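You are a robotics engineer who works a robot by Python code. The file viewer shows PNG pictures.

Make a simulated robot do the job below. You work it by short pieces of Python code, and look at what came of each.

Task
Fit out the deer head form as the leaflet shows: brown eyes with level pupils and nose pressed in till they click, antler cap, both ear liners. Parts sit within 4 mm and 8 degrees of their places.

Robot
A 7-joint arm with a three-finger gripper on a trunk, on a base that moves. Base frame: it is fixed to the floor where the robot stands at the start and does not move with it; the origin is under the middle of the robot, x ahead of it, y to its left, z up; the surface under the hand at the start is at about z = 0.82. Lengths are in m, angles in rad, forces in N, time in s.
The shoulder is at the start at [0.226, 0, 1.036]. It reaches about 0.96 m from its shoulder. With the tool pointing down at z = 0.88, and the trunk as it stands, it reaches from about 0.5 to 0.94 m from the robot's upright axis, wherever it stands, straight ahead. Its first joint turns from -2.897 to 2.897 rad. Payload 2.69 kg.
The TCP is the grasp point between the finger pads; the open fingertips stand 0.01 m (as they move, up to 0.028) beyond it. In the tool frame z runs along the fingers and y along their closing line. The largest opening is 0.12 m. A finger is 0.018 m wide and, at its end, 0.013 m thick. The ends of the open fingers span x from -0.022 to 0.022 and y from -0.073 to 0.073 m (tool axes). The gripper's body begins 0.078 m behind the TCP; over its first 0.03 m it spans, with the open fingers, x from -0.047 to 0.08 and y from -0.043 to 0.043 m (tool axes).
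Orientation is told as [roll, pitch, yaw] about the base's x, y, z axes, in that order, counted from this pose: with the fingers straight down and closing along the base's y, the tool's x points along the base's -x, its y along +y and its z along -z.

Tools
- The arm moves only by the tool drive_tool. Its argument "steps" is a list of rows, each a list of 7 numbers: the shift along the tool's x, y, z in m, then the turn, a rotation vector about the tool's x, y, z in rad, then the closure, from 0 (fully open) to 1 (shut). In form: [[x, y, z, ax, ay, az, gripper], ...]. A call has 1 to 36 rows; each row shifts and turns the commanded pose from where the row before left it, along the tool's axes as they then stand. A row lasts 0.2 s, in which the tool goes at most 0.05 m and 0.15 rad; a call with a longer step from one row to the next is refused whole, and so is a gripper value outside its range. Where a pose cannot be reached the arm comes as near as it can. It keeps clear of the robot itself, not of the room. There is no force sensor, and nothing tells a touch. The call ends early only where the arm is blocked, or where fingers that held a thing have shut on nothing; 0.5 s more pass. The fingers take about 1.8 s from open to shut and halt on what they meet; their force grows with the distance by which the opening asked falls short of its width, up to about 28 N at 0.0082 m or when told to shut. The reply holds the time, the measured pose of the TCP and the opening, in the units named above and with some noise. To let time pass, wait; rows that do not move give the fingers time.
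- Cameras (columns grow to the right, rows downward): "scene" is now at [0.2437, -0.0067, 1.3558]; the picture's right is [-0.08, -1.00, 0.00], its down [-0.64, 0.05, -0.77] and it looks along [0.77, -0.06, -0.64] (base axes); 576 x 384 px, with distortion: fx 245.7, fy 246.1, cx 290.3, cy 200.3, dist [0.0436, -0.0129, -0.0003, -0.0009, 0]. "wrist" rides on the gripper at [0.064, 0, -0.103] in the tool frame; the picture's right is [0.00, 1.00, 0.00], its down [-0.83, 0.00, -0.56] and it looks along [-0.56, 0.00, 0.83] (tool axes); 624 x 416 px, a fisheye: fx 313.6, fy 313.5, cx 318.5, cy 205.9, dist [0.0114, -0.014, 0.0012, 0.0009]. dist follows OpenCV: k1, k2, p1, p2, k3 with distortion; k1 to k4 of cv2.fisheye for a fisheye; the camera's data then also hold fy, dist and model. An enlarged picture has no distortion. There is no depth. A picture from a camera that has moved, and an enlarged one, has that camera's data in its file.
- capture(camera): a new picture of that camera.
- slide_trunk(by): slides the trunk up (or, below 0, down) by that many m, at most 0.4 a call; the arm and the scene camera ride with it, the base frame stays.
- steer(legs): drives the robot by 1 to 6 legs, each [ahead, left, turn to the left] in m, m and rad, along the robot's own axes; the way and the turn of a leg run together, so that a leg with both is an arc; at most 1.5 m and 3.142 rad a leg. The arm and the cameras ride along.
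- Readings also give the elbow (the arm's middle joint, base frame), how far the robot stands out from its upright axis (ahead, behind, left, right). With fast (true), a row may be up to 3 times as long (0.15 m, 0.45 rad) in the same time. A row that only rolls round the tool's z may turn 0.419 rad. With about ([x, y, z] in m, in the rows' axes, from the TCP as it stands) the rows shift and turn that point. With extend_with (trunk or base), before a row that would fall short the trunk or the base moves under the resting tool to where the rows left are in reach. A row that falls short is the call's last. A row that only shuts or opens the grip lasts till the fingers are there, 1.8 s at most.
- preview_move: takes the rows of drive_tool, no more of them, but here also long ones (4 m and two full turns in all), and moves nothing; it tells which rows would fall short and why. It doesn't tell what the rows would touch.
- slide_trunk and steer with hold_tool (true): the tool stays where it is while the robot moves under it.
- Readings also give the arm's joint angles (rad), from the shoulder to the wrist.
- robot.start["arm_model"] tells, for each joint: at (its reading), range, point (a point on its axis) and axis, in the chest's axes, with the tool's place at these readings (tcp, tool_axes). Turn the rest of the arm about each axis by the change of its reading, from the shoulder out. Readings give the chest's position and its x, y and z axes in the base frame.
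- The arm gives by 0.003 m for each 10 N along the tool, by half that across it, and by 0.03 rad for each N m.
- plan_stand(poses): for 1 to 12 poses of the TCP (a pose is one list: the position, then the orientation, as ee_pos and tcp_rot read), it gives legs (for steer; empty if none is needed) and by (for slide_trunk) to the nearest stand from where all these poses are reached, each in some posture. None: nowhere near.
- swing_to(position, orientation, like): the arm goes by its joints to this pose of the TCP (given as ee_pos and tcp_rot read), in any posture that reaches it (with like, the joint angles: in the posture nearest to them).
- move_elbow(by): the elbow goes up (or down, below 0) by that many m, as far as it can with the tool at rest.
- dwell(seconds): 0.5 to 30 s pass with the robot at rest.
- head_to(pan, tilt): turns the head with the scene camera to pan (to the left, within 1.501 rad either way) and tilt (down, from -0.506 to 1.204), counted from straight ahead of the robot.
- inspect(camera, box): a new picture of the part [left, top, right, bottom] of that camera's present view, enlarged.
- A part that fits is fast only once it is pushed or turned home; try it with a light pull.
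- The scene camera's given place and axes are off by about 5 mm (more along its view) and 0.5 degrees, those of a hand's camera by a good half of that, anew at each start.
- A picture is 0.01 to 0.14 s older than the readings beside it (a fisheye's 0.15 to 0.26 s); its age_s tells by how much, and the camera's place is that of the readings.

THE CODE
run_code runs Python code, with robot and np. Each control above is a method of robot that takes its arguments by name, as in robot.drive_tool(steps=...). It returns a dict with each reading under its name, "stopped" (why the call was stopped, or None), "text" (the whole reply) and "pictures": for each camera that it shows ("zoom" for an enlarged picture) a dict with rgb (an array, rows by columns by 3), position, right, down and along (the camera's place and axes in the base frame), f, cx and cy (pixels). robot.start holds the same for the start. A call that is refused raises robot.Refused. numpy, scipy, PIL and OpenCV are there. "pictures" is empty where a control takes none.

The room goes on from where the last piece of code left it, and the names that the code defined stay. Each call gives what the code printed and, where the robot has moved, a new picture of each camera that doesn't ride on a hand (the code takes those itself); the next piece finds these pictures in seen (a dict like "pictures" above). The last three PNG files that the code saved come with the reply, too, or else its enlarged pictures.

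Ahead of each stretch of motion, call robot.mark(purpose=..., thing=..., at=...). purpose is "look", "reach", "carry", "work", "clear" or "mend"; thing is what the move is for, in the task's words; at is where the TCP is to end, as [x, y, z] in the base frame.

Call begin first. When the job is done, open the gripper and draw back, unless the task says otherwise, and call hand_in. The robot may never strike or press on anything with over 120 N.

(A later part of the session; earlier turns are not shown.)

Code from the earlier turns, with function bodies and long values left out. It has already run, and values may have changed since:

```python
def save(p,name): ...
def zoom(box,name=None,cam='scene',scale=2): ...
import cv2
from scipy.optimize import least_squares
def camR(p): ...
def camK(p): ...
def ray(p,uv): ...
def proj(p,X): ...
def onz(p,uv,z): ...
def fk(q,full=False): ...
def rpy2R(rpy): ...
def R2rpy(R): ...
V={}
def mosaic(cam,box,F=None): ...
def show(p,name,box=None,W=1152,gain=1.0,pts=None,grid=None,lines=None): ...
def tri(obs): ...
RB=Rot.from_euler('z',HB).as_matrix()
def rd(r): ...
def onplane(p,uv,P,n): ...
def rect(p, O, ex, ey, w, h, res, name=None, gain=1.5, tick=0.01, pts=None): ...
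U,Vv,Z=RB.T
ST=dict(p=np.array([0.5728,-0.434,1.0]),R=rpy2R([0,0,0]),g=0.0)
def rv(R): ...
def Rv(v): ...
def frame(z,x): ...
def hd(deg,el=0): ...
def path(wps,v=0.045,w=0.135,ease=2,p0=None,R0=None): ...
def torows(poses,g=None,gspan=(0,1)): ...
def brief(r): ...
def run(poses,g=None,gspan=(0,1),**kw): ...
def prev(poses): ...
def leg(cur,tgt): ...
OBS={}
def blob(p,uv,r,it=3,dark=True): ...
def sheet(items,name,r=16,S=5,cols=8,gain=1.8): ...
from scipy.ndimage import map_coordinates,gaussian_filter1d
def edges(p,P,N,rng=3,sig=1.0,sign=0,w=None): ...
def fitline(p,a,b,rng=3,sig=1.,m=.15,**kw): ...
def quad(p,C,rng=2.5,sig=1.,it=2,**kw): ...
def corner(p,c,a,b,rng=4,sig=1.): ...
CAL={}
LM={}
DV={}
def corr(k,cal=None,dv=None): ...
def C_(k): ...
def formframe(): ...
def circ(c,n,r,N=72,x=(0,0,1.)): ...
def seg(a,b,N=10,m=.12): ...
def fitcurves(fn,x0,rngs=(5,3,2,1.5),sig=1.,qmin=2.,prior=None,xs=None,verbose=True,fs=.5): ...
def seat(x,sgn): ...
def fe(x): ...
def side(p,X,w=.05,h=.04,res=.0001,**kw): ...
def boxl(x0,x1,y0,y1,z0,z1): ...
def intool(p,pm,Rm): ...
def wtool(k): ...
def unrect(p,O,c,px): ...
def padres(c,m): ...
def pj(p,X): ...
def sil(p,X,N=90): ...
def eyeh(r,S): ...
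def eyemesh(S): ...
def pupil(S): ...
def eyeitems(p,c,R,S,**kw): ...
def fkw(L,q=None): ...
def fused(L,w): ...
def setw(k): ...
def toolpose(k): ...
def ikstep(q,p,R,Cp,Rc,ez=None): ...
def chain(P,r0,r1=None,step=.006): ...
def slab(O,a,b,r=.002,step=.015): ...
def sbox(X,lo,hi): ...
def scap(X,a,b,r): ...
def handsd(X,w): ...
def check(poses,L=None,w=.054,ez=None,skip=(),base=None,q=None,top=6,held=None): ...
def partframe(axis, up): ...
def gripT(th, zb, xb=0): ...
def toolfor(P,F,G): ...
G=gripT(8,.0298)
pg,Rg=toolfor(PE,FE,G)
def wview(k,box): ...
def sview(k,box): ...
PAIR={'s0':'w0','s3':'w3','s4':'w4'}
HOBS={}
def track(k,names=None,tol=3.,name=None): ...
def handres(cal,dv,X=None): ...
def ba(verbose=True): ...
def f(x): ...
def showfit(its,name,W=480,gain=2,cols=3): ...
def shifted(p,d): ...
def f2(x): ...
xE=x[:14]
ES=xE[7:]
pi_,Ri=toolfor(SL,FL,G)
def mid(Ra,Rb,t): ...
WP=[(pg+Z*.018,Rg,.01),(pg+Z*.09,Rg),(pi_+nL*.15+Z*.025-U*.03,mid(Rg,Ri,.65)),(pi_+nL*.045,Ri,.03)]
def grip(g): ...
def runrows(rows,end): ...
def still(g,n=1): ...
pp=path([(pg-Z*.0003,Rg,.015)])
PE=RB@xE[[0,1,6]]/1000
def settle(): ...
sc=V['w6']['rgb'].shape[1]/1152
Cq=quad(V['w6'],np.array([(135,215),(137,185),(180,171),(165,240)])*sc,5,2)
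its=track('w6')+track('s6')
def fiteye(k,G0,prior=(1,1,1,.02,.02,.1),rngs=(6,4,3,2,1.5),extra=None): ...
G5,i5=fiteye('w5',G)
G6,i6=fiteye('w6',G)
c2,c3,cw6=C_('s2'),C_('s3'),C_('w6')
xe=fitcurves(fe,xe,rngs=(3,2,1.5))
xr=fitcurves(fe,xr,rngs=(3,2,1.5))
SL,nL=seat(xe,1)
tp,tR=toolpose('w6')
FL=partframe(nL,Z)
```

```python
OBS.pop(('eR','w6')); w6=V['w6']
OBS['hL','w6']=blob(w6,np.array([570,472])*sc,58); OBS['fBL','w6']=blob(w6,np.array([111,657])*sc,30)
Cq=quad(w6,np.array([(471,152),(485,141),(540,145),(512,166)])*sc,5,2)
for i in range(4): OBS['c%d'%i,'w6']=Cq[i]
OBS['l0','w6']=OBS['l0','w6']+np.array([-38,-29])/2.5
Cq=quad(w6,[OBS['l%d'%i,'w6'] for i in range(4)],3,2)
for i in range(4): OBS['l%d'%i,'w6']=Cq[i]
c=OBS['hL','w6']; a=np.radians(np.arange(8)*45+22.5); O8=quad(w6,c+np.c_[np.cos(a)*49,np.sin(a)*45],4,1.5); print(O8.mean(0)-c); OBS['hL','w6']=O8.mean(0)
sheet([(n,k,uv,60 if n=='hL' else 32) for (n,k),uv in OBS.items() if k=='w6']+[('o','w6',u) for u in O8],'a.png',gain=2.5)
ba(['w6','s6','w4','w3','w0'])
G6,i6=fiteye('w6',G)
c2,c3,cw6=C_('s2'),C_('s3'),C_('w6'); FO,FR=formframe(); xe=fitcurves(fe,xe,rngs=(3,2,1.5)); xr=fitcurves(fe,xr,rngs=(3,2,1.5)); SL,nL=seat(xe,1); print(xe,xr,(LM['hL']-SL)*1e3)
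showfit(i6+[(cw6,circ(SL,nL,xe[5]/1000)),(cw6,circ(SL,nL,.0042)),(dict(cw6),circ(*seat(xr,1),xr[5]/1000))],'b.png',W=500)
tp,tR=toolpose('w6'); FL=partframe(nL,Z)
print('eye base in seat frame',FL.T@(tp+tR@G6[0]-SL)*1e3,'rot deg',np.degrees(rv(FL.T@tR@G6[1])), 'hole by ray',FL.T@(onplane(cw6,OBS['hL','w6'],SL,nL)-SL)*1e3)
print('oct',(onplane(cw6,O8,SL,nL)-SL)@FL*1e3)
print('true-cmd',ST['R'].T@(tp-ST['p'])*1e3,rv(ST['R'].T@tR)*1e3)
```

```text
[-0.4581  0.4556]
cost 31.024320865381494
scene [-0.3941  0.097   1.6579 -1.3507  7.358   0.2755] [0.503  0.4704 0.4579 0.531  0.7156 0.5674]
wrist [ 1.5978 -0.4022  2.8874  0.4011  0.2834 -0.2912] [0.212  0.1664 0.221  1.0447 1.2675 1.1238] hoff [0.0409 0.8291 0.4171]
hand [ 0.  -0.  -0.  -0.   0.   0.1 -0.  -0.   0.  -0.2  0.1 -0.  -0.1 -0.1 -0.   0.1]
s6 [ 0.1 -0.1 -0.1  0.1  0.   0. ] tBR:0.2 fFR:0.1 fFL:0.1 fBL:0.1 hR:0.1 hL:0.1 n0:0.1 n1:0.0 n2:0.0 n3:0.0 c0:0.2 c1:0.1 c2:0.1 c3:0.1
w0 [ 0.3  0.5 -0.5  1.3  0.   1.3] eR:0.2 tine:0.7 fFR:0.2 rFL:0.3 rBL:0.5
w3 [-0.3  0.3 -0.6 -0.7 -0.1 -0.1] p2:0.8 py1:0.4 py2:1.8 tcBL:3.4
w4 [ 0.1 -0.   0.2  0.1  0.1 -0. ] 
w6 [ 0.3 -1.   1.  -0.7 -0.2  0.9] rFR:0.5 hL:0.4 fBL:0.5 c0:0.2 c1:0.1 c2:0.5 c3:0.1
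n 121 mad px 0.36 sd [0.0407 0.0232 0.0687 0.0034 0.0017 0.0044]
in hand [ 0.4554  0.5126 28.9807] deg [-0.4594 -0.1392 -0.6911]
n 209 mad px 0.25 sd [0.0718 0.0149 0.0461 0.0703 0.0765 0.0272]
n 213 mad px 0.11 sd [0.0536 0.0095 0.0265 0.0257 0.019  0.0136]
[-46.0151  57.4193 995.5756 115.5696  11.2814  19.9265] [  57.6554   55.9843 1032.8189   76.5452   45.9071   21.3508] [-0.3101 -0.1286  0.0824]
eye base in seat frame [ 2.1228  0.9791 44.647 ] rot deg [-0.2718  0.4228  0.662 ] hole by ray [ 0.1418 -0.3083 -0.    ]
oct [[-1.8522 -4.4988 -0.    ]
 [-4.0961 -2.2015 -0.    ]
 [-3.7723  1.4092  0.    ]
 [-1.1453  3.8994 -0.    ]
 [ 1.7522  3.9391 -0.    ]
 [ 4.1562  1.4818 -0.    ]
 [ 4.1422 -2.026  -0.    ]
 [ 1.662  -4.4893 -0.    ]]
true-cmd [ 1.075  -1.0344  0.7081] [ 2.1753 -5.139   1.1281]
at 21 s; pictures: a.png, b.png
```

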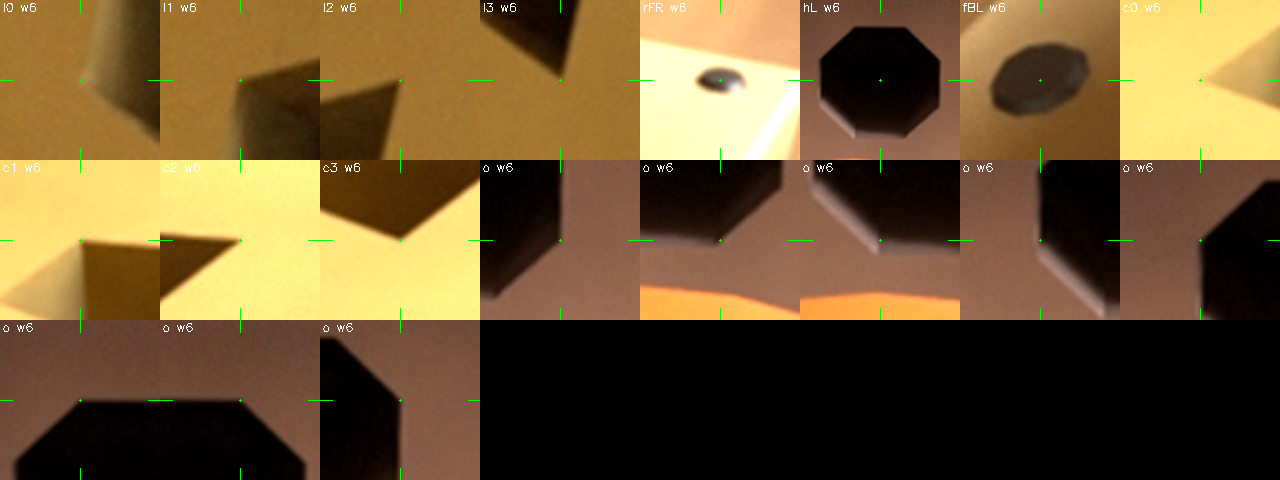

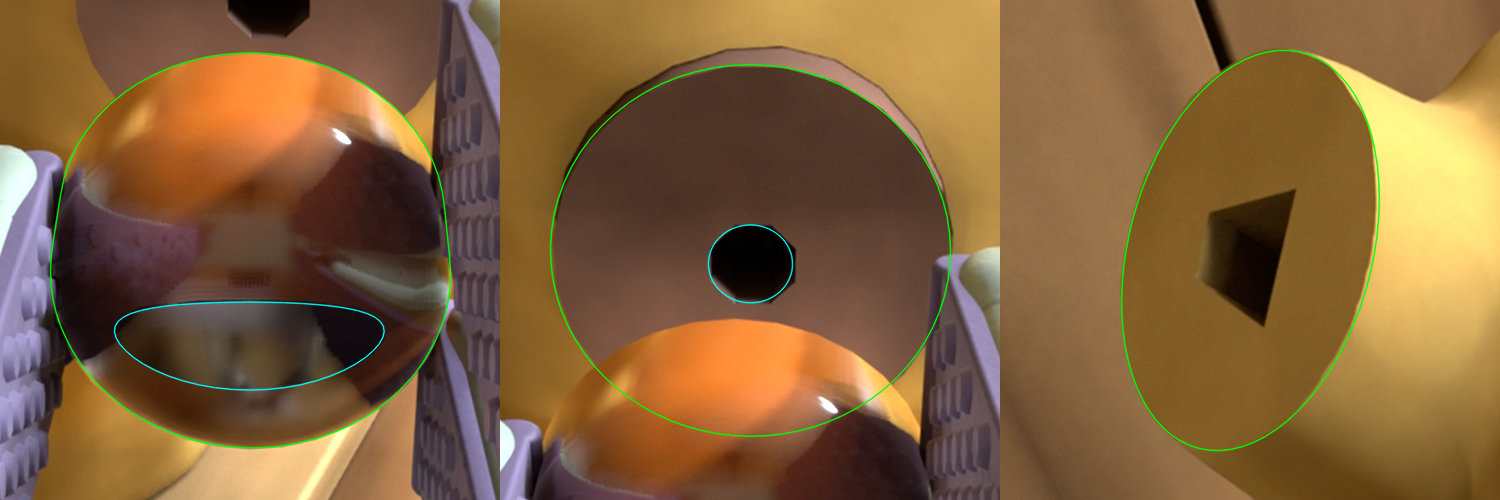

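```python
EL,nEL=seat(xr,1)
for i in range(4): LM['l%d'%i]=onplane(cw6,OBS['l%d'%i,'w6'],EL,nEL)
SL=onplane(cw6,OBS['hL','w6'],SL,nL)
def cmdfor(k,P,F,Gk):
    tp,tR=toolpose(k); cp,cR,_=V[k]['log']['cmd']; p,R=toolfor(P,F,Gk)
    return p+(cp-tp),R@tR.T@cR
def trackq(k,n,tol=14,seed=None):
    c=C_(k); m=1+(k[0]=='w'); P=pj(c,[LM[n+str(i)] for i in range(4)])
    # coarse: slide the outline over the gradient image
    l,t=(P.min(0)-tol-8).astype(int); r_,b=(P.max(0)+tol+8).astype(int)
    if l<0 or t<0 or r_>c['rgb'].shape[1] or b>c['rgb'].shape[0]: return []
    g=cv2.GaussianBlur(c['rgb'][t:b,l:r_,0].astype(np.float32),(0,0),1.); best=(-1e9,None)
    Pm=np.vstack([seg(P[i],P[(i+1)%4],8) for i in range(4)]); Nn=np.vstack([np.tile((P[(i+1)%4]-P[i])[::-1]*[1,-1],(8,1)) for i in range(4)]); Nn/=np.linalg.norm(Nn,axis=1)[:,None]; Nn*=np.sign(((Pm-P.mean(0))*Nn).sum(1))[:,None]
    for dx in np.arange(-tol,tol+.1,1.):
        for dy in np.arange(-tol,tol+.1,1.):
            A=Pm+[dx-l,dy-t]; d=map_coordinates(g,(A+m*Nn).T[::-1],order=1)-map_coordinates(g,(A-m*Nn).T[::-1],order=1); s=(np.sign(d)*np.sqrt(np.abs(d))).mean()
            if s>best[0]: best=(s,(dx,dy))
    P=P+best[1]; Q_=quad(c,P,1.2*m,m*.9); d=Q_-P
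    if best[0]>2 and np.abs(d-d.mean(0)).max()<2.5*m:
        for i in range(4): OBS[n+str(i),k]=Q_[i]
        return [(n+str(i),k,Q_[i]) for i in range(4)]
    print('no',n,k,best,d.round(1).tolist()); return []
def loc(k,sk=None):
    ks=[k]+([sk] if sk else []); ob={j:([n for (n,kk) in OBS if kk==j and n in LM]) for j in ks}
    def res(x,det=False):
        dv=dict(DV); dv.update({j:x[6*i:6*i+6] for i,j in enumerate(ks)}); out=[dv[j]/(np.array(V[j].get('sig',[.0003]*3+[.0005]*3))*1.5) for j in ks]; D={}
        for j in ks:
            if not ob[j]: continue
            o,R=corr(j,CAL,dv); Xc=(np.array([LM[n] for n in ob[j]])-o)@R; e=Xc[:,:2]/Xc[:,2:]*V[j]['f']+[V[j]['cx'],V[j]['cy']]-[OBS[n,j] for n in ob[j]]; D[j]=e; out.append(e.ravel()/(.3 if j[0]=='s' else 1))
        if sk: out.append(handres(CAL,dv))
        return D if det else np.concatenate(out)
    s=least_squares(res,np.zeros(6*len(ks)),x_scale=1e-3,loss='soft_l1',f_scale=2); D=res(s.x,True)
    for i,j in enumerate(ks):
        DV[j]=s.x[6*i:6*i+6]; print(j,(DV[j]*1e3).round(1),' '.join('%s:%.1f'%(n,np.linalg.norm(e)) for n,e in zip(ob[j],D.get(j,[]))))
    if sk: print(' hand',(handres(CAL,DV)*.4).round(1)[-8:], len([1 for n,j in HOBS if j==sk]))
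def rel(k,Gk,P,F):
    tp,tR=toolpose(k); cp,cR,_=V[k]['log']['cmd']; print(k,'part in seat frame mm',F.T@(tp+tR@Gk[0]-P)*1e3,'deg',np.degrees(rv(F.T@tR@Gk[1])),'| true-cmd',cR.T@(tp-cp)*1e3,rv(cR.T@tR)*1e3)
G6=(G6[0],Rv([0,0,-.008])@G[1])
r=run(path([cmdfor('w6',SL+nL*.028,FL,G6)+(.012,),cmdfor('w6',SL+nL*.014,FL,G6)+(.01,)],ease=1)); settle()
wview('w7',[110,0,420,260]); sview('s7',[130,130,330,290]); PAIR['s7']='w7'
its=trackq('w7','c',25)+trackq('w7','l',25)+track('s7'); loc('w7','s7'); its+=track('w7',['fBL','rFR']); loc('w7','s7'); sheet(its,'a.png')
G7,i7=fiteye('w7',G); rel('w7',G7,SL,FL); show(V['w7'],'b.png',gain=2,lines=[pj(C_('w7'),circ(SL,nL,.01993))]+[pj(i[0],i[1]) for i in i7])
```

```text
t 22.4 ee [ 0.9906 -0.0969  1.0082] bench [0.8885 0.4487 1.0082] grip 0.03 q [-1.386, 1.272, 1.197, 1.831, 0.941, 1.056, 0.808] elbow(b) [0.4646 0.7278 0.9432] chest [0.4349, 0.1866, 1.035] stopped None
   err tool mm [ 1.282  -1.9615 -0.4929] mrad [ 3.5864  0.5988 -4.5892]  cam in cmd tool [  64.4775   -1.1398 -102.3745] cam in meas tool [  63.2529    0.7464 -101.8466] [-0.46   -0.4587  1.5156]
t 22.9 ee [ 0.9906 -0.097   1.0082] bench [0.8885 0.4486 1.0082] grip 0.03 q [-1.386, 1.272, 1.197, 1.831, 0.941, 1.056, 0.808] elbow(b) [0.4646 0.7278 0.9432] chest [0.4349, 0.1865, 1.035] stopped None
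   err tool mm [ 1.3143 -1.9719 -0.3988] mrad [ 5.5864  0.5942 -4.5898]  cam in cmd tool [  64.5138   -1.0509 -102.2707] cam in meas tool [  63.2564    0.6423 -101.8387] [-0.4615 -0.4578  1.5164]
w7 [-0.1 -0.9 -0.  -0.2 -1.2 -1.4] c0:0.2 c1:0.2 c2:0.5 c3:0.0 l0:1.8 l1:0.4 l2:0.2 l3:0.9
s7 [ 0.1 -0.1 -0.2 -0.1 -0.1 -0. ] tBR:0.1 fFR:0.1 fFL:0.1 hR:0.1 n0:0.1 n1:0.1 n2:0.1 n3:0.1 c0:0.1 c1:0.2 c2:0.1 c3:0.0
 hand [ 0.1 -0.2  0.1 -0.  -0.2 -0.  -0.   0.2] 4
w7 [-0.2 -0.8  0.1  0.6 -1.2 -0.5] c0:0.2 c1:0.1 c2:0.6 c3:0.3 l0:2.1 l1:0.4 l2:0.2 l3:0.8 fBL:1.0 rFR:1.0
s7 [ 0.1 -0.2 -0.2  0.1 -0.1 -0. ] tBR:0.1 fFR:0.1 fFL:0.1 hR:0.1 n0:0.0 n1:0.1 n2:0.1 n3:0.1 c0:0.2 c1:0.2 c2:0.1 c3:0.1
 hand [ 0.1 -0.2  0.2 -0.1 -0.1 -0.   0.1  0.1] 4
n 118 mad px 0.38 sd [0.0399 0.0257 0.0737 0.0036 0.0017 0.0044]
in hand [ 0.5178  0.3734 28.8696] deg [ 0.301  -0.2347 -0.1151]
w7 part in seat frame mm [ 0.459   0.6955 13.8049] deg [ 0.432  -0.1504 -0.2024] | true-cmd [ 1.2831 -1.5223  0.9553] [ 4.9094  1.5626 -2.3757]
at 23 s; pictures: scene, a.png, b.png
```

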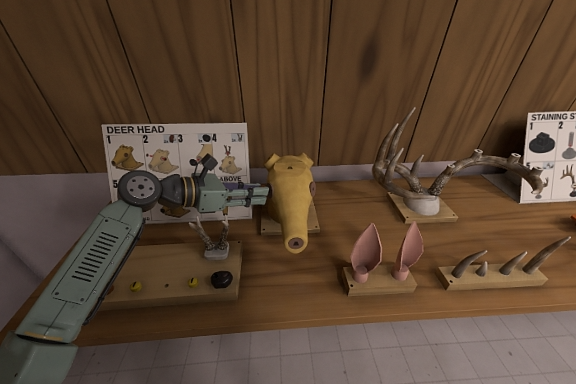

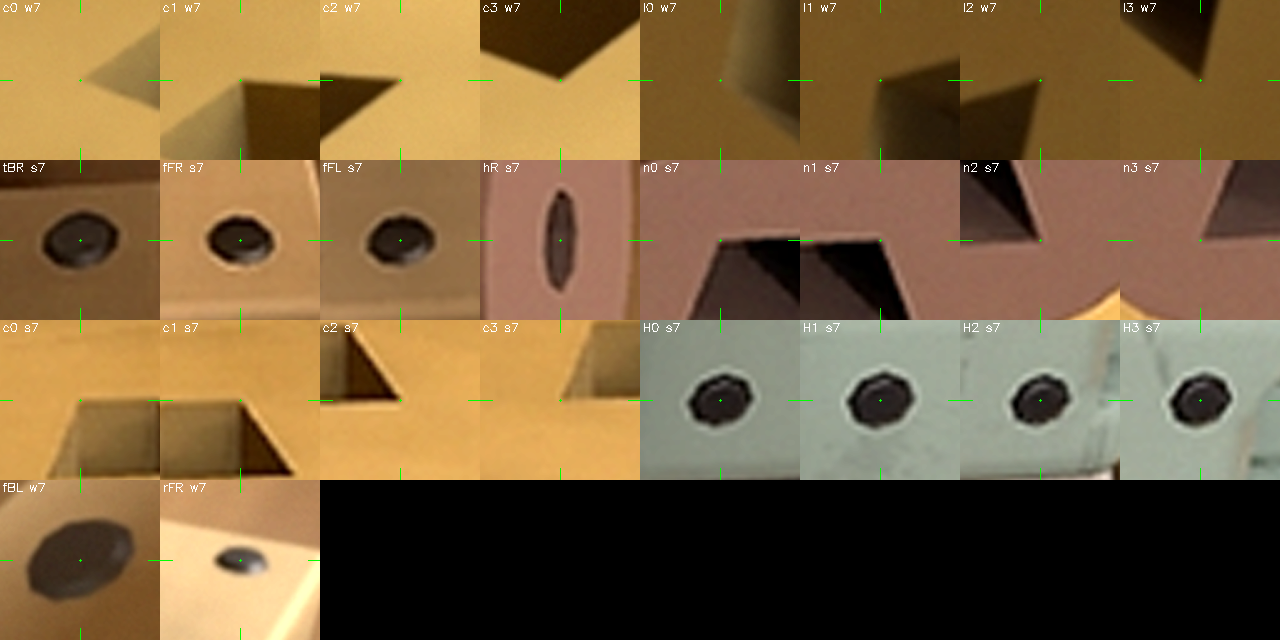

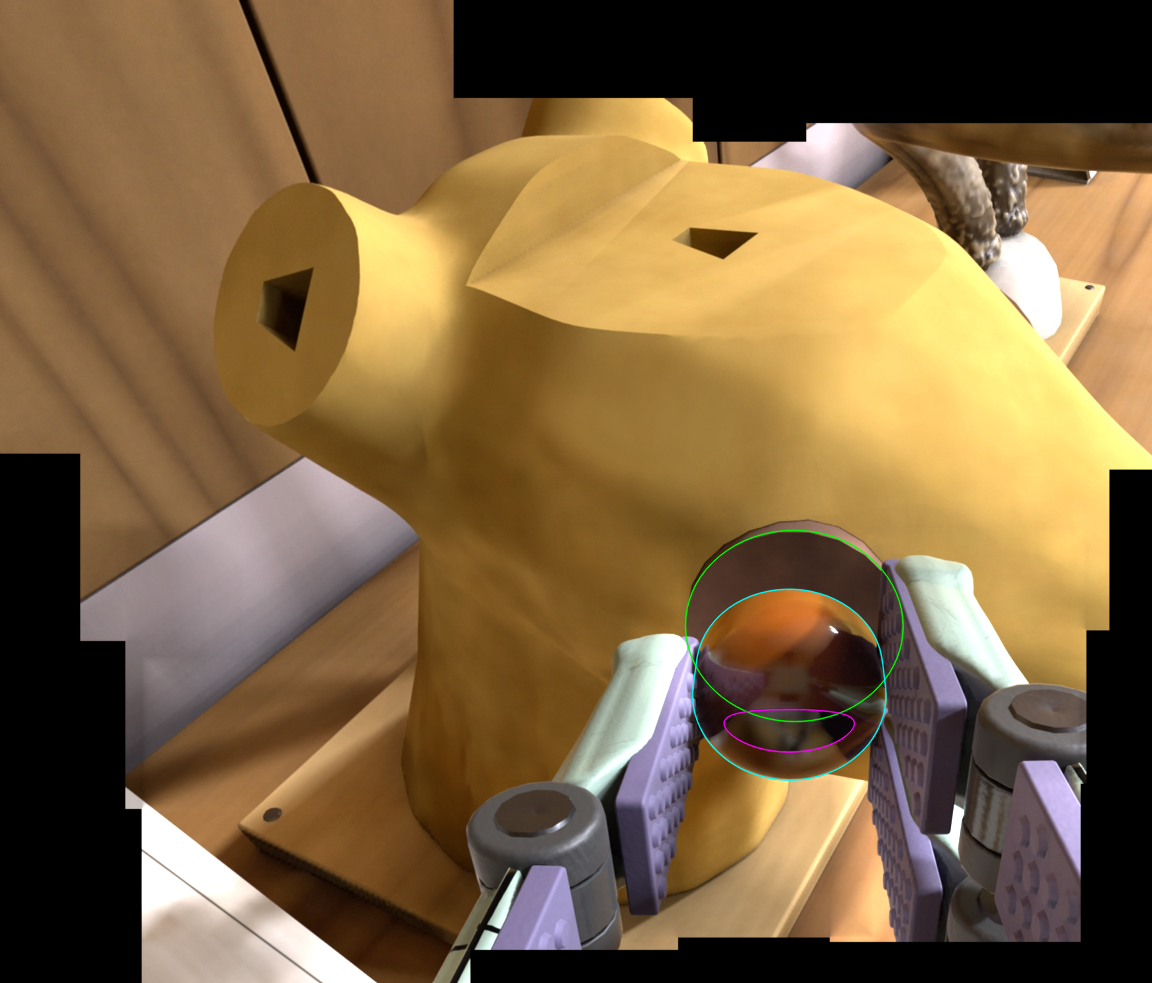

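```python
Gm=((G6[0]+G7[0])/2,Rv([0,0,-.005])@G[1])
robot.mark(purpose='work',thing='brown eye',at=toolfor(SL,FL,Gm)[0].tolist())
r=run(path([cmdfor('w7',SL+nL*.010,FL,Gm)+(.004,),cmdfor('w7',SL+nL*.002,FL,Gm)+(.004,)],ease=0))
lag=(np.array(r['ee_pos'])-ST['p'])@nL; print('lag',lag)
if lag<.004:
    r=run(path([cmdfor('w7',SL-nL*.006,FL,Gm)+(.003,)],ease=0))
settle()
def look_eyeL(i):
    w,s='w%d'%i,'s%d'%i
    wview(w,[110,0,420,260]); sview(s,[130,130,330,290]); PAIR[s]=w
    its=trackq(w,'c',25)+trackq(w,'l',25)+track(s); loc(w,s); its+=track(w,['fBL','rFR']); loc(w,s)
    Gk,ik=fiteye(w,G,rngs=(12,8,6,4,3,2,1.5)); rel(w,Gk,SL,FL); showfit([(V[w],pj(C_(w),circ(SL,nL,.01993)))]+[(V[w],pj(i[0],i[1])) for i in ik],'a.png',W=800)
    c=pj(C_(s),SL); show(V[s],'b.png',box=[c[0]-130,c[1]-100,c[0]+70,c[1]+100],W=800,gain=2); return Gk
G8=look_eyeL(8)
```

```text
t 23.8 ee [ 0.9884 -0.1079  1.005 ] bench [0.8925 0.4382 1.005 ] grip 0.03 q [-1.365, 1.278, 1.204, 1.829, 0.951, 1.045, 0.805] elbow(b) [0.4714 0.7245 0.9411] chest [0.4349, 0.1865, 1.035] stopped None
   err tool mm [ 0.5341 -1.4209 -0.6023] mrad [1.5874 1.414  2.5422]  cam in cmd tool [  65.0693   -1.7863 -103.4571] cam in meas tool [  64.6792   -0.6928 -102.7626] [-0.4636 -0.4591  1.5172]
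lag 0.0005127597750970139
t 24.5 ee [ 0.9876 -0.1092  1.0049] bench [0.8925 0.4367 1.0049] grip 0.03 q [-1.361, 1.281, 1.208, 1.831, 0.956, 1.038, 0.799] elbow(b) [0.472  0.7256 0.9456] chest [0.4352, 0.188, 1.035] stopped None
   err tool mm [-0.2254 -0.7179 -7.19  ] mrad [ 2.5332 -0.5923  2.2586]  cam in cmd tool [  63.399    -1.6324 -110.2146] cam in meas tool [  63.5608   -1.3192 -103.0594] [-0.4626 -0.4609  1.5158]
t 25.0 ee [ 0.9877 -0.1092  1.0049] bench [0.8926 0.4367 1.0049] grip 0.03 q [-1.361, 1.281, 1.206, 1.831, 0.956, 1.04, 0.799] elbow(b) [0.472  0.7256 0.9456] chest [0.4352, 0.188, 1.035] stopped None
   err tool mm [-0.2294 -0.8173 -7.2   ] mrad [ 2.5332 -0.5923  2.2586]  cam in cmd tool [  63.4319   -1.6432 -110.1208] cam in meas tool [  63.5981   -1.2304 -102.9559] [-0.4628 -0.461   1.5159]
w8 [ 0.3 -1.1  0.7 -0.7 -1.4 -0.5] c0:0.2 c1:0.2 c2:0.5 c3:0.2 l0:2.4 l1:0.9 l2:0.2 l3:1.2
s8 [ 0.  -0.1 -0.2  0.   0.  -0.1] tBR:0.1 fFR:0.1 fFL:0.1 hR:0.1 n0:0.0 n1:0.1 n2:0.1 n3:0.1 c0:0.2 c1:0.2 c2:0.1 c3:0.2
 hand [ 0.1 -0.2  0.1  0.1 -0.2 -0.1 -0.1  0.2] 4
w8 [ 0.2 -1.1  0.8 -0.1 -1.4  0.3] c0:0.2 c1:0.2 c2:0.6 c3:0.1 l0:2.8 l1:1.0 l2:0.1 l3:1.0 fBL:0.9 rFR:1.0
s8 [ 0.1 -0.2 -0.2  0.2 -0.  -0.1] tBR:0.1 fFR:0.1 fFL:0.1 hR:0.1 n0:0.1 n1:0.1 n2:0.1 n3:0.1 c0:0.1 c1:0.3 c2:0.1 c3:0.2
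 hand [ 0.1 -0.2  0.2 -0.  -0.1 -0.1  0.1  0.1] 4
n 117 mad px 0.42 sd [0.0492 0.0309 0.0853 0.0044 0.002  0.0052]
in hand [ 0.4203  0.3855 28.8944] deg [ 0.2881 -0.7893 -0.2296]
w8 part in seat frame mm [0.4859 0.1145 1.4699] deg [ 0.1465  0.9419 -0.473 ] | true-cmd [ 0.8646 -1.5865 -6.4917] [ 3.47   -1.1387  4.4296]
at 25 s; pictures: scene, a.png, b.png
```

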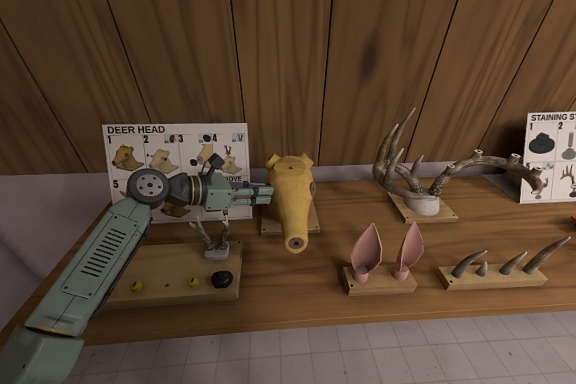

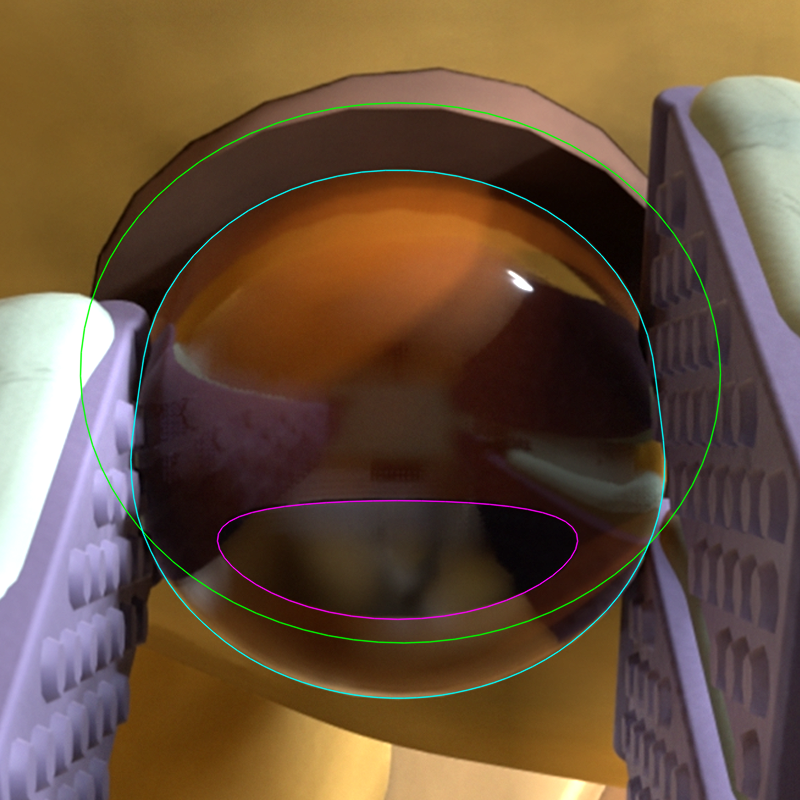

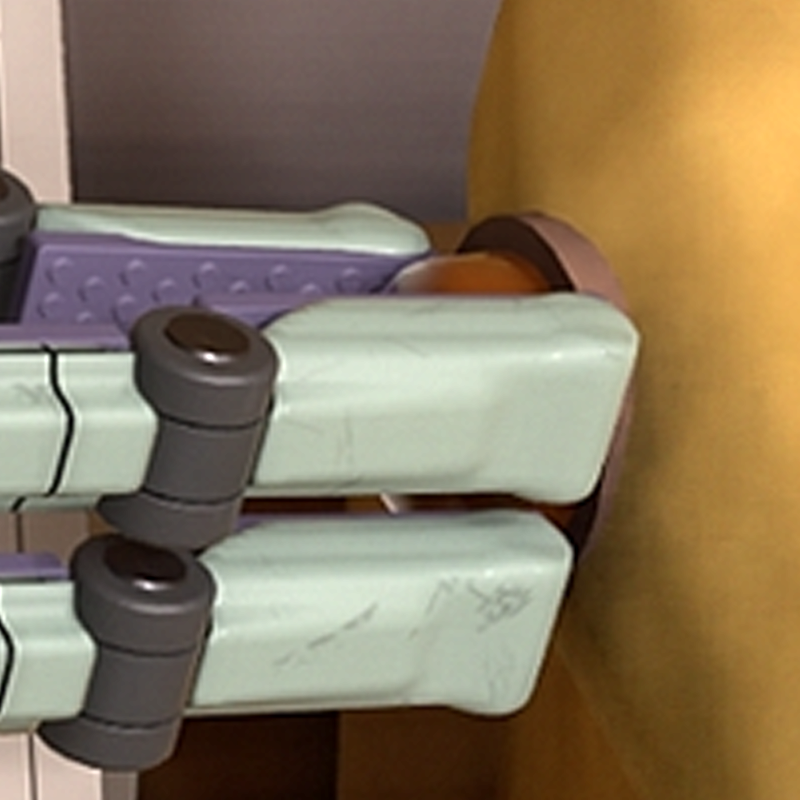

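```python
r=run(path([cmdfor('w7',SL+nL*.0034,FL,Gm)+(.004,)],ease=0)); settle()
G9=look_eyeL(9)
```

```text
t 25.9 ee [ 0.9877 -0.1092  1.0049] bench [0.8926 0.4367 1.0049] grip 0.03 q [-1.365, 1.279, 1.204, 1.831, 0.955, 1.042, 0.801] elbow(b) [0.4715 0.7226 0.9447] chest [0.4352, 0.1866, 1.035] stopped None
   err tool mm [ 1.0933 -0.8727  2.1063] mrad [1.6438 1.4222 2.8725]  cam in cmd tool [  64.496    -1.7754 -100.9457] cam in meas tool [  63.5462   -1.2544 -102.96  ] [-0.4629 -0.4615  1.5151]
t 26.4 ee [ 0.9877 -0.1092  1.0049] bench [0.8926 0.4367 1.0049] grip 0.03 q [-1.363, 1.278, 1.204, 1.831, 0.955, 1.042, 0.801] elbow(b) [0.4684 0.724  0.9449] chest [0.4351, 0.1869, 1.0351] stopped None
   err tool mm [ 1.0933 -0.8727  2.1063] mrad [1.6438 1.4222 2.8725]  cam in cmd tool [  64.4631   -1.7646 -101.0395] cam in meas tool [  63.5134   -1.2437 -103.0539] [-0.4626 -0.4608  1.5155]
w9 [ 0.3 -1.   0.7 -1.1 -1.3 -0.5] c0:0.2 c1:0.3 c2:0.6 c3:0.2 l0:2.1 l1:0.4 l2:0.1 l3:1.0
s9 [ 0.  -0.2 -0.2 -0.  -0.   0.1] tBR:0.1 fFR:0.1 fFL:0.1 hR:0.1 n0:0.2 n1:0.3 n2:0.1 n3:0.1 c0:0.4 c1:0.1 c2:0.1 c3:0.2
 hand [ 0.1 -0.2  0.1  0.  -0.1 -0.1 -0.1  0.2] 4
w9 [ 0.2 -1.   0.8 -0.2 -1.3  0.5] c0:0.2 c1:0.1 c2:0.7 c3:0.1 l0:2.4 l1:0.4 l2:0.1 l3:0.8 fBL:1.0 rFR:1.1
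s9 [ 0.1 -0.3 -0.2  0.1 -0.   0.1] tBR:0.0 fFR:0.1 fFL:0.1 hR:0.1 n0:0.1 n1:0.3 n2:0.2 n3:0.1 c0:0.5 c1:0.2 c2:0.1 c3:0.1
 hand [ 0.1 -0.2  0.2 -0.1 -0.  -0.1  0.1  0.1] 4
n 117 mad px 0.44 sd [0.0503 0.0313 0.0872 0.0044 0.002  0.0055]
in hand [ 0.4235  0.3757 28.8832] deg [ 0.2838 -0.8586 -0.2675]
w9 part in seat frame mm [0.4924 0.09   1.5214] deg [ 0.1183  0.891  -0.4356] | true-cmd [ 2.1228 -1.6219  2.775 ] [2.9724 0.963  4.5191]
at 26 s; pictures: scene, a.png, b.png
```

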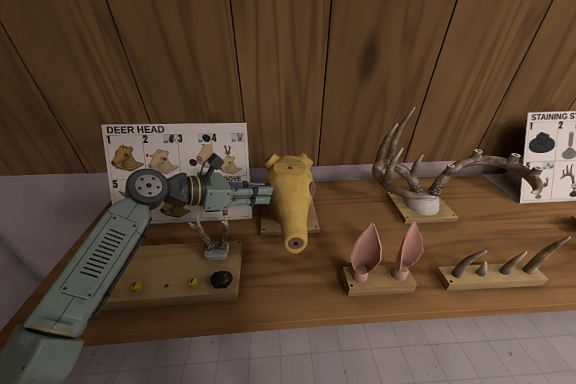

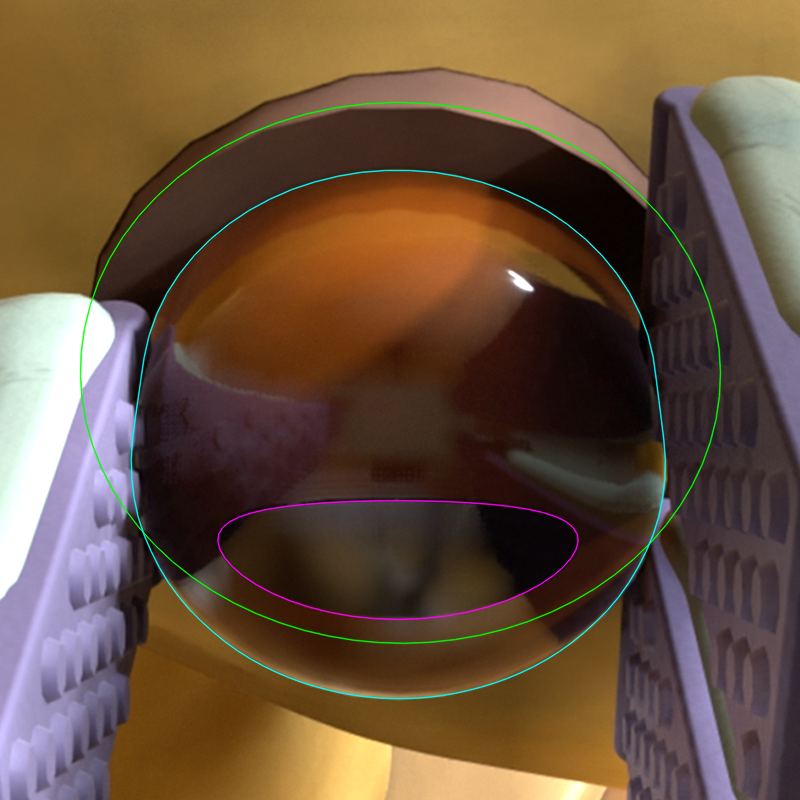

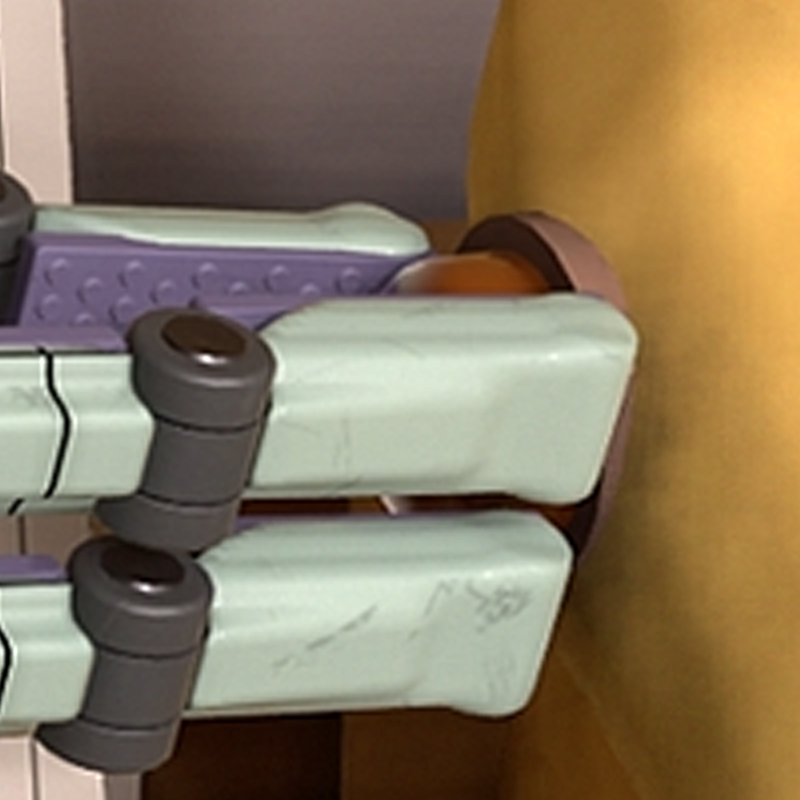

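```python
SR,nR=seat(xe,-1); FRt=partframe(nR,Z)
PE1=RB@xE[[3,4,6]]/1000; FE1=partframe(Z,RB@hd(xE[5]+90))
def basepose(u,v,h,z=1.036):
    Rc=RB@Rv([0,0,np.radians(h)]); return RB@[u,v,z]+Rc@[.1267,0,0],Rc
def losclear(base,pts,X,pan=None):
    Cp,Rc=base; d=Rc.T@(X-Cp); a=np.arctan2(d[1],d[0]) if pan is None else pan
    o=Cp+Rc@np.array([.029+.089*np.cos(a),.089*np.sin(a),.322]); S=o+np.linspace(0,1,60)[:,None]*(X-o)
    return min(scap(S,pts[1],pts[3],.06).min(),scap(S,pts[3],pts[5],.05).min(),scap(S,pts[3],pts[3],.08).min())
for th in (8,10):
    G1=gripT(th,.0298); pg1,Rg1=toolfor(PE1,FE1,G1); pr,Rr=toolfor(SR,FRt,G1)
    a=path([(ST['p']+nL*.06+Z*.005,ST['R'],.025),(pg1+Z*.17-Vv*.13+U*.02,mid(ST['R'],Rg1,.45)),(pg1+Z*.04,Rg1),(pg1,Rg1)]); q1=check(a,w=.05)
    for b in [(.14,-.05,0),(.1,-.1,0),(.14,-.15,0),(.05,0,0),(.18,-.2,15)]:
        B=basepose(*b); print(th,b)
        q=check([(pr+nR*d,Rr) for d in(.045,.045,.03,.015,0)],base=B,q=[-1,1.9,1.4,1.6,3,1.7,-1.5] if 0 else [-1.2,1.9,1.4,1.6,-.3,-1.7,1.5],w=.032,ez=1.15,top=5); print('   los',losclear(B,check.pts,SR))
```

```text
ik err 0.0000 lim 0.08 q [-1.53  1.99  1.83  1.47  1.03  1.48 -0.72] elbow [0.416 0.722 1.172] wrist [0.763 0.807 1.117]
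   tray/fingers 1@28, tray/thumb 3@28, form/fingers 7@0, cap/motor 11@0, form/thumb 20@0, cap/fingers 23@7
8 (0.14, -0.05, 0)
 ik err 0.0000 lim 0.15 q [-1.25  1.9   1.67  1.97 -0.66 -1.73  1.28] elbow [0.507 0.263 1.15 ] wrist [0.805 0.068 1.083]
   form/thumb 5@4, form/fingers 14@4, rack/wrist 25@4, rack/motor 26@0, rack/body 27@0
   los -0.010871235640486476
8 (0.1, -0.1, 0)
 ik err 0.0000 lim 0.26 q [-1.22  1.91  1.73  1.78 -0.65 -1.57  1.34] elbow [0.478 0.208 1.15 ] wrist [0.805 0.068 1.083]
   form/thumb 5@4, form/fingers 14@4, rack/wrist 25@4, rack/motor 26@0, rack/body 27@0
   los -0.010640182720591355
8 (0.14, -0.15, 0)
 ik err 0.0000 lim 0.26 q [-1.38  1.91  1.71  1.84 -0.62 -1.49  1.37] elbow [0.467 0.178 1.15 ] wrist [0.805 0.068 1.083]
   form/thumb 5@4, form/fingers 14@4, rack/wrist 25@4, rack/motor 26@0, rack/body 27@0
   los -0.00632445256898935
8 (0.05, 0, 0)
 ik err 0.0000 lim 0.18 q [-0.95  1.91  1.77  1.68 -0.71 -1.71  1.29] elbow [0.504 0.258 1.15 ] wrist [0.805 0.068 1.083]
   form/thumb 5@4, form/fingers 14@4, rack/wrist 25@4, rack/motor 26@0, rack/body 27@0
   los -0.01823217894363971
8 (0.18, -0.2, 15)
 ik err 0.0000 lim 0.26 q [-1.2   1.9   1.67  1.96 -0.61 -1.53  1.36] elbow [0.472 0.194 1.15 ] wrist [0.805 0.068 1.083]
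   form/thumb 5@4, form/fingers 14@4, rack/wrist 25@4, rack/motor 26@0, rack/body 27@0
   los -0.006016988411935702
 ik err 0.0000 lim 0.09 q [-1.51  1.97  1.84  1.43  1.01  1.52 -0.71] elbow [0.423 0.723 1.168] wrist [0.769 0.815 1.115]
   tray/fingers 0@28, tray/thumb 2@28, form/fingers 7@0, cap/motor 11@0, form/thumb 20@0, cap/fingers 23@7
10 (0.14, -0.05, 0)
 ik err 0.0000 lim 0.17 q [-1.26  1.9   1.64  1.96 -0.69 -1.72  1.31] elbow [0.506 0.264 1.15 ] wrist [0.806 0.071 1.092]
   form/thumb 5@4, form/fingers 14@4, rack/motor 28@0, rack/wrist 31@4, rack/body 33@0
   los -0.015585215771754458
10 (0.1, -0.1, 0)
 ik err 0.0000 lim 0.26 q [-1.22  1.91  1.71  1.77 -0.68 -1.56  1.37] elbow [0.477 0.209 1.15 ] wrist [0.806 0.071 1.092]
   form/thumb 5@4, form/fingers 14@4, rack/motor 28@0, rack/wrist 31@4, rack/body 33@0
   los -0.015424180011623129
10 (0.14, -0.15, 0)
 ik err 0.0000 lim 0.26 q [-1.38  1.9   1.69  1.83 -0.66 -1.48  1.4 ] elbow [0.466 0.179 1.15 ] wrist [0.806 0.071 1.092]
   form/thumb 5@4, form/fingers 14@4, rack/motor 28@0, rack/wrist 31@4, rack/body 33@0
   los -0.011703872703437368
10 (0.05, 0, 0)
 ik err 0.0000 lim 0.19 q [-0.96  1.91  1.74  1.67 -0.74 -1.7   1.31] elbow [0.502 0.259 1.15 ] wrist [0.806 0.071 1.092]
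   form/thumb 5@4, form/fingers 14@4, rack/motor 28@0, rack/wrist 31@4, rack/body 33@0
   los -0.022071324455165003
10 (0.18, -0.2, 15)
 ik err 0.0000 lim 0.26 q [-1.2   1.9   1.65  1.95 -0.65 -1.52  1.39] elbow [0.471 0.194 1.15 ] wrist [0.806 0.071 1.092]
   form/thumb 5@4, form/fingers 14@4, rack/motor 28@0, rack/wrist 31@4, rack/body 33@0
   los -0.011714827624048477
at 26 s; pictures: none, as the robot has not moved
```

```python
G1=gripT(8,.0298); pg1,Rg1=toolfor(PE1,FE1,G1); pr,Rr=toolfor(SR,FRt,G1)
pc=ST['p']+nL*.06+Z*.008
robot.mark(purpose='clear',thing='brown eye',at=pc.tolist())
a=path([(pc,ST['R'],.025),(pg1+Z*.17-Vv*.13+U*.02,mid(ST['R'],Rg1,.45)),(pg1+Z*.04,Rg1)])
ST['g']=.58; n=int(np.argmin([np.linalg.norm(p-pc) for p,_ in a])); rows=torows(a)
r=runrows(still(.58)+rows[:n],a[n])
robot.mark(purpose='reach',thing='second brown eye',at=pg1.tolist())
r=runrows(rows[n:],a[-1]); settle()
wview('w10',[180,5,470,250]); sview('s10',[60,130,330,320]); PAIR['s10']='w10'
its=track('s10',['tFL','tBR','fFR','fFL','hR','n','c']); loc('w10','s10'); its+=track('w10',['tFL']); loc('w10','s10'); sheet(its,'c.png')
c10=C_('s10'); cw=C_('w10')
def g(x): return eyeitems(c10,SL+FL@np.array([x[0],0,x[1]])/1000,FL@Rv([0,0,np.pi/2+x[2]]),ES)
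x=fitcurves(g,[0,.5,0],rngs=(3,2,1.5)); print('left eye up,gap,roll',x)
show(V['s10'],'b.png',gain=1.6)
def g1(x): return eyeitems(cw,PE1+RB@[x[0],x[1],0]/1000,RB@Rv([0,0,np.radians(xE[5]+x[2])]),ES)
x1=fitcurves(g1,[0,0,0],rngs=(6,4,2,1.5)); print(x1); showfit(g(x)+g1(x1),'a.png',W=600)
rel('w10',G1,PE1+RB@[x1[0],x1[1],0]/1000,Rv([0,0,np.radians(x1[2])])@FE1)
```

```text
t 28.4 ee [ 0.994  -0.0502  1.0235] bench [0.8663 0.4899 1.0235] grip 0.0509 q [-1.445, 1.279, 1.143, 1.798, 0.883, 1.164, 0.845] elbow(b) [0.4448 0.7307 0.947 ] chest [0.4349, 0.1876, 1.0348] stopped None
   err tool mm [-0.297  -1.0553  0.626 ] mrad [1.6423 2.4219 2.8473]  cam in cmd tool [  64.1313   -0.9123 -102.2395] cam in meas tool [  64.6771   -0.2096 -102.7092] [-0.4627 -0.4611  1.5154]
t 33.3 ee [1.0467 0.2634 0.9234] bench [0.7429 0.783  0.9234] grip 0.0509 q [-1.55, 1.901, 1.632, 1.436, 1.136, 1.658, -0.771] elbow(b) [0.4103 0.7312 1.1529] chest [0.4348, 0.1877, 1.0347] stopped None
   err tool mm [ 1.0807 -0.247   0.1749] mrad [-2.2366 -3.372  -1.6662]  cam in cmd tool [  64.837     0.3781 -104.2141] cam in meas tool [  63.4026    0.9647 -104.6017] [-0.4611 -0.4586  1.5183]
t 33.8 ee [1.0467 0.2633 0.9236] bench [0.7429 0.7829 0.9236] grip 0.0509 q [-1.552, 1.901, 1.63, 1.438, 1.136, 1.658, -0.771] elbow(b) [0.4103 0.7312 1.1529] chest [0.4348, 0.1877, 1.0347] stopped None
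   err tool mm [ 1.0212 -0.1522 -0.0187] mrad [-1.9552 -1.374   0.3159]  cam in cmd tool [  64.6242    0.5357 -104.5882] cam in meas tool [  63.4595    0.8724 -104.6553] [-0.4622 -0.4581  1.5178]
w10 [0. 0. 0. 0. 0. 0.] 
s10 [-0.  -0.1 -0.  -0.   0.   0. ] tFL:0.1 tBR:0.2 fFR:0.1 fFL:0.2 hR:0.1 n0:0.2 n1:0.1 n2:0.1 n3:0.0 c0:0.2 c1:0.1 c2:0.2 c3:0.1
 hand [ 0.1 -0.2  0.2 -0.1 -0.  -0.1  0.1  0.1] 0
w10 [0. 0. 0. 0. 0. 0.] 
s10 [-0.  -0.1 -0.  -0.   0.   0. ] tFL:0.1 tBR:0.2 fFR:0.1 fFL:0.2 hR:0.1 n0:0.2 n1:0.1 n2:0.1 n3:0.0 c0:0.2 c1:0.1 c2:0.2 c3:0.1
 hand [ 0.1 -0.2  0.2 -0.1 -0.  -0.1  0.1  0.1] 0
n 131 mad px 0.42 sd [0.0541 0.0341 0.0112]
left eye up,gap,roll [ 0.3472  0.5808 -0.0129]
n 133 mad px 0.55 sd [0.021  0.0225 0.3312]
[0.4578 1.1815 0.0046]
w10 part in seat frame mm [-0.4774 -0.2961 40.069 ] deg [-0.1798  0.0329 -0.0755] | true-cmd [ 0.7294 -0.1791 -0.1697] [-2.9344 -0.5745  1.6634]
at 34 s; pictures: scene, c.png, b.png, a.png
```

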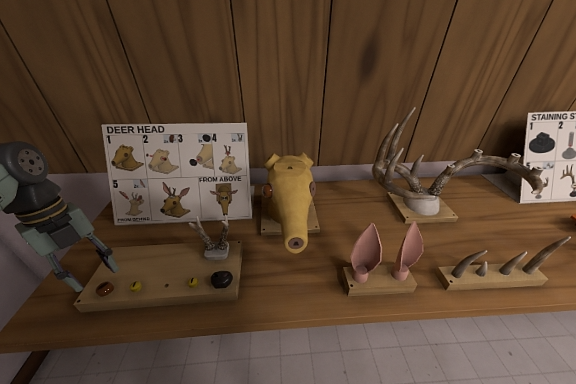

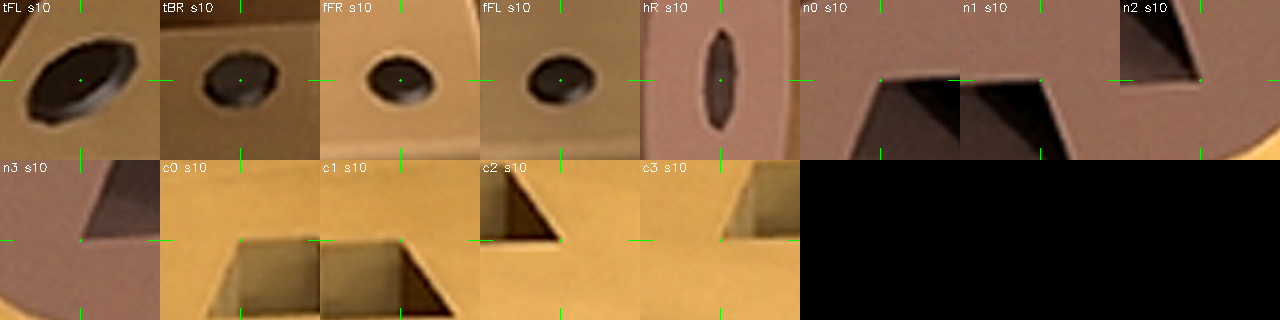

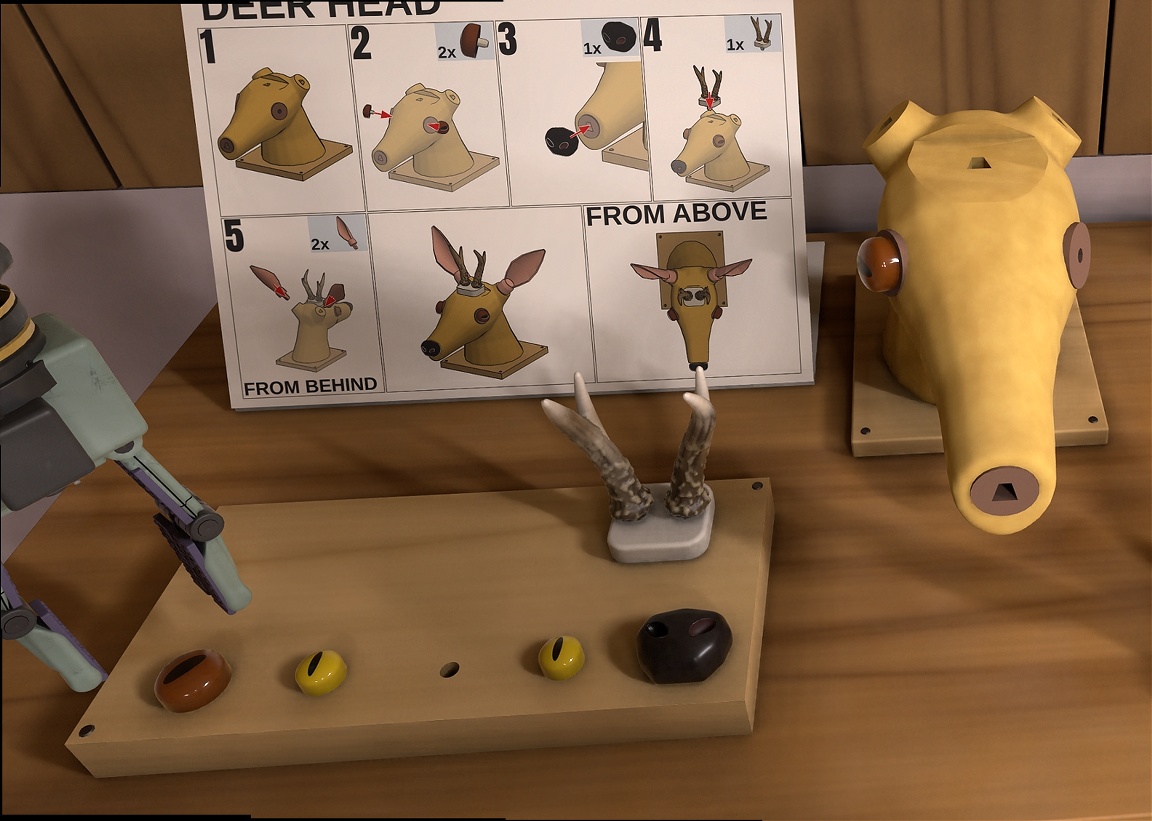

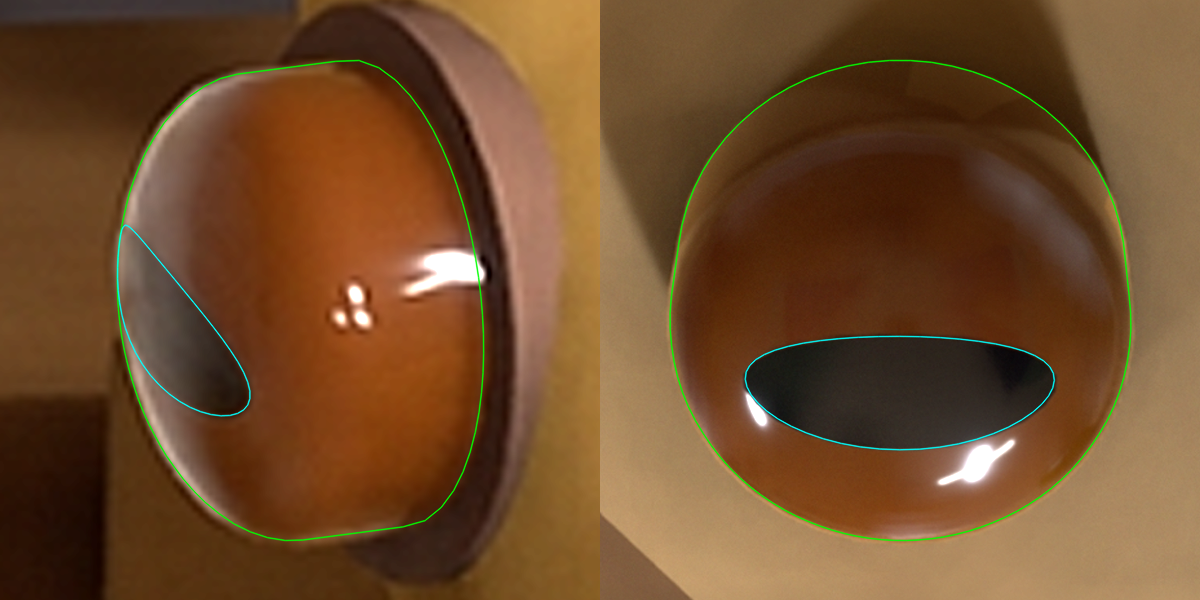

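```python
PEc=PE1+RB@[x1[0],x1[1],0]/1000
gp=cmdfor('w10',PEc-Z*.0004,FE1,G1)
WP1=[(gp[0]+Z*.018,gp[1],.01),(gp[0]+Z*.08,gp[1]),(RB@[.78,.72,1.10],Rr)]
a=path(WP1,p0=gp[0],R0=gp[1]); HE=np.array([[0,0,.024,.018]]); qa=check(a,w=.032,skip=['tray'],held=HE); prev([(ST['p'],ST['R'])]+a)
for s_ in np.linspace(0,1,11):
    d=RB@[-.04*s_,-.49*s_,0]; check([(a[-1][0]+d,a[-1][1])],base=basepose(.14-.04*s_,.39-.49*s_,0),q=qa,w=.032,held=HE,top=0); k=min(check.best,key=check.best.get); print(k,round(check.best[k][0],3),end='; ')
B=basepose(.10,-.10,0)
WP2=[(pr+nR*.065+Z*.035-U*.01,Rr),(pr+nR*.045,Rr,.02)]
b=path(WP2,p0=a[-1][0]+d,R0=Rr); print(); qb=check(b,base=B,q=qa,w=.032,held=HE); check([(pr,Rr)],base=B,q=qb,w=.032); print(losclear(B,check.pts,SR))
wb=V['w2']['base']; show(wb,'a.png',gain=2,lines=[proj(wb,circ(RB@[u,v,0],Z,.32,x=(1,0,0))) for u,v in[(0,0),(.1,-.1)]])
```

```text
ik err 0.0000 lim 0.00 q [-1.66  2.16  1.38  2.25  2.2   1.63 -1.84] elbow [0.375 0.688 1.242] wrist [0.688 0.518 1.178]
   bench/held 25@0, bench/fingers 35@0, bench/thumb 36@0, cap/motor 118@23, cap/body 127@23, cap/fingers 129@23
24 rows; every row is in reach
('cap', 'motor') 0.118; ('cap', 'fingers') 0.11; ('cap', 'fingers') 0.095; ('cap', 'fingers') 0.088; ('cap', 'fingers') 0.09; ('cap', 'fingers') 0.096; ('form', 'fingers') 0.1; ('form', 'fingers') 0.086; ('earL', 'motor') 0.08; ('earL', 'motor') 0.077; ('earL', 'fingers') 0.066; 
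 ik err 0.0000 lim 0.00 q [-1.2   2.03  1.77  1.89  2.38  1.6  -1.92] elbow [0.478 0.19  1.19 ] wrist [0.786 0.028 1.092]
   rack/motor 26@8, rack/wrist 26@8, rack/body 27@8, earR/body 34@8, rack/ring 34@8, earR/wrist 34@8
 ik err 0.0000 lim 0.17 q [-1.2   2.    1.81  1.78  2.42  1.51 -1.87] elbow [0.48  0.196 1.178] wrist [0.805 0.068 1.083]
   form/thumb 5@0, form/fingers 14@0, rack/wrist 25@0, earR/wrist 31@0, earR/fore 33@0, rack/fore 34@0
-0.020620721328889757
at 34 s; pictures: scene, a.png
```

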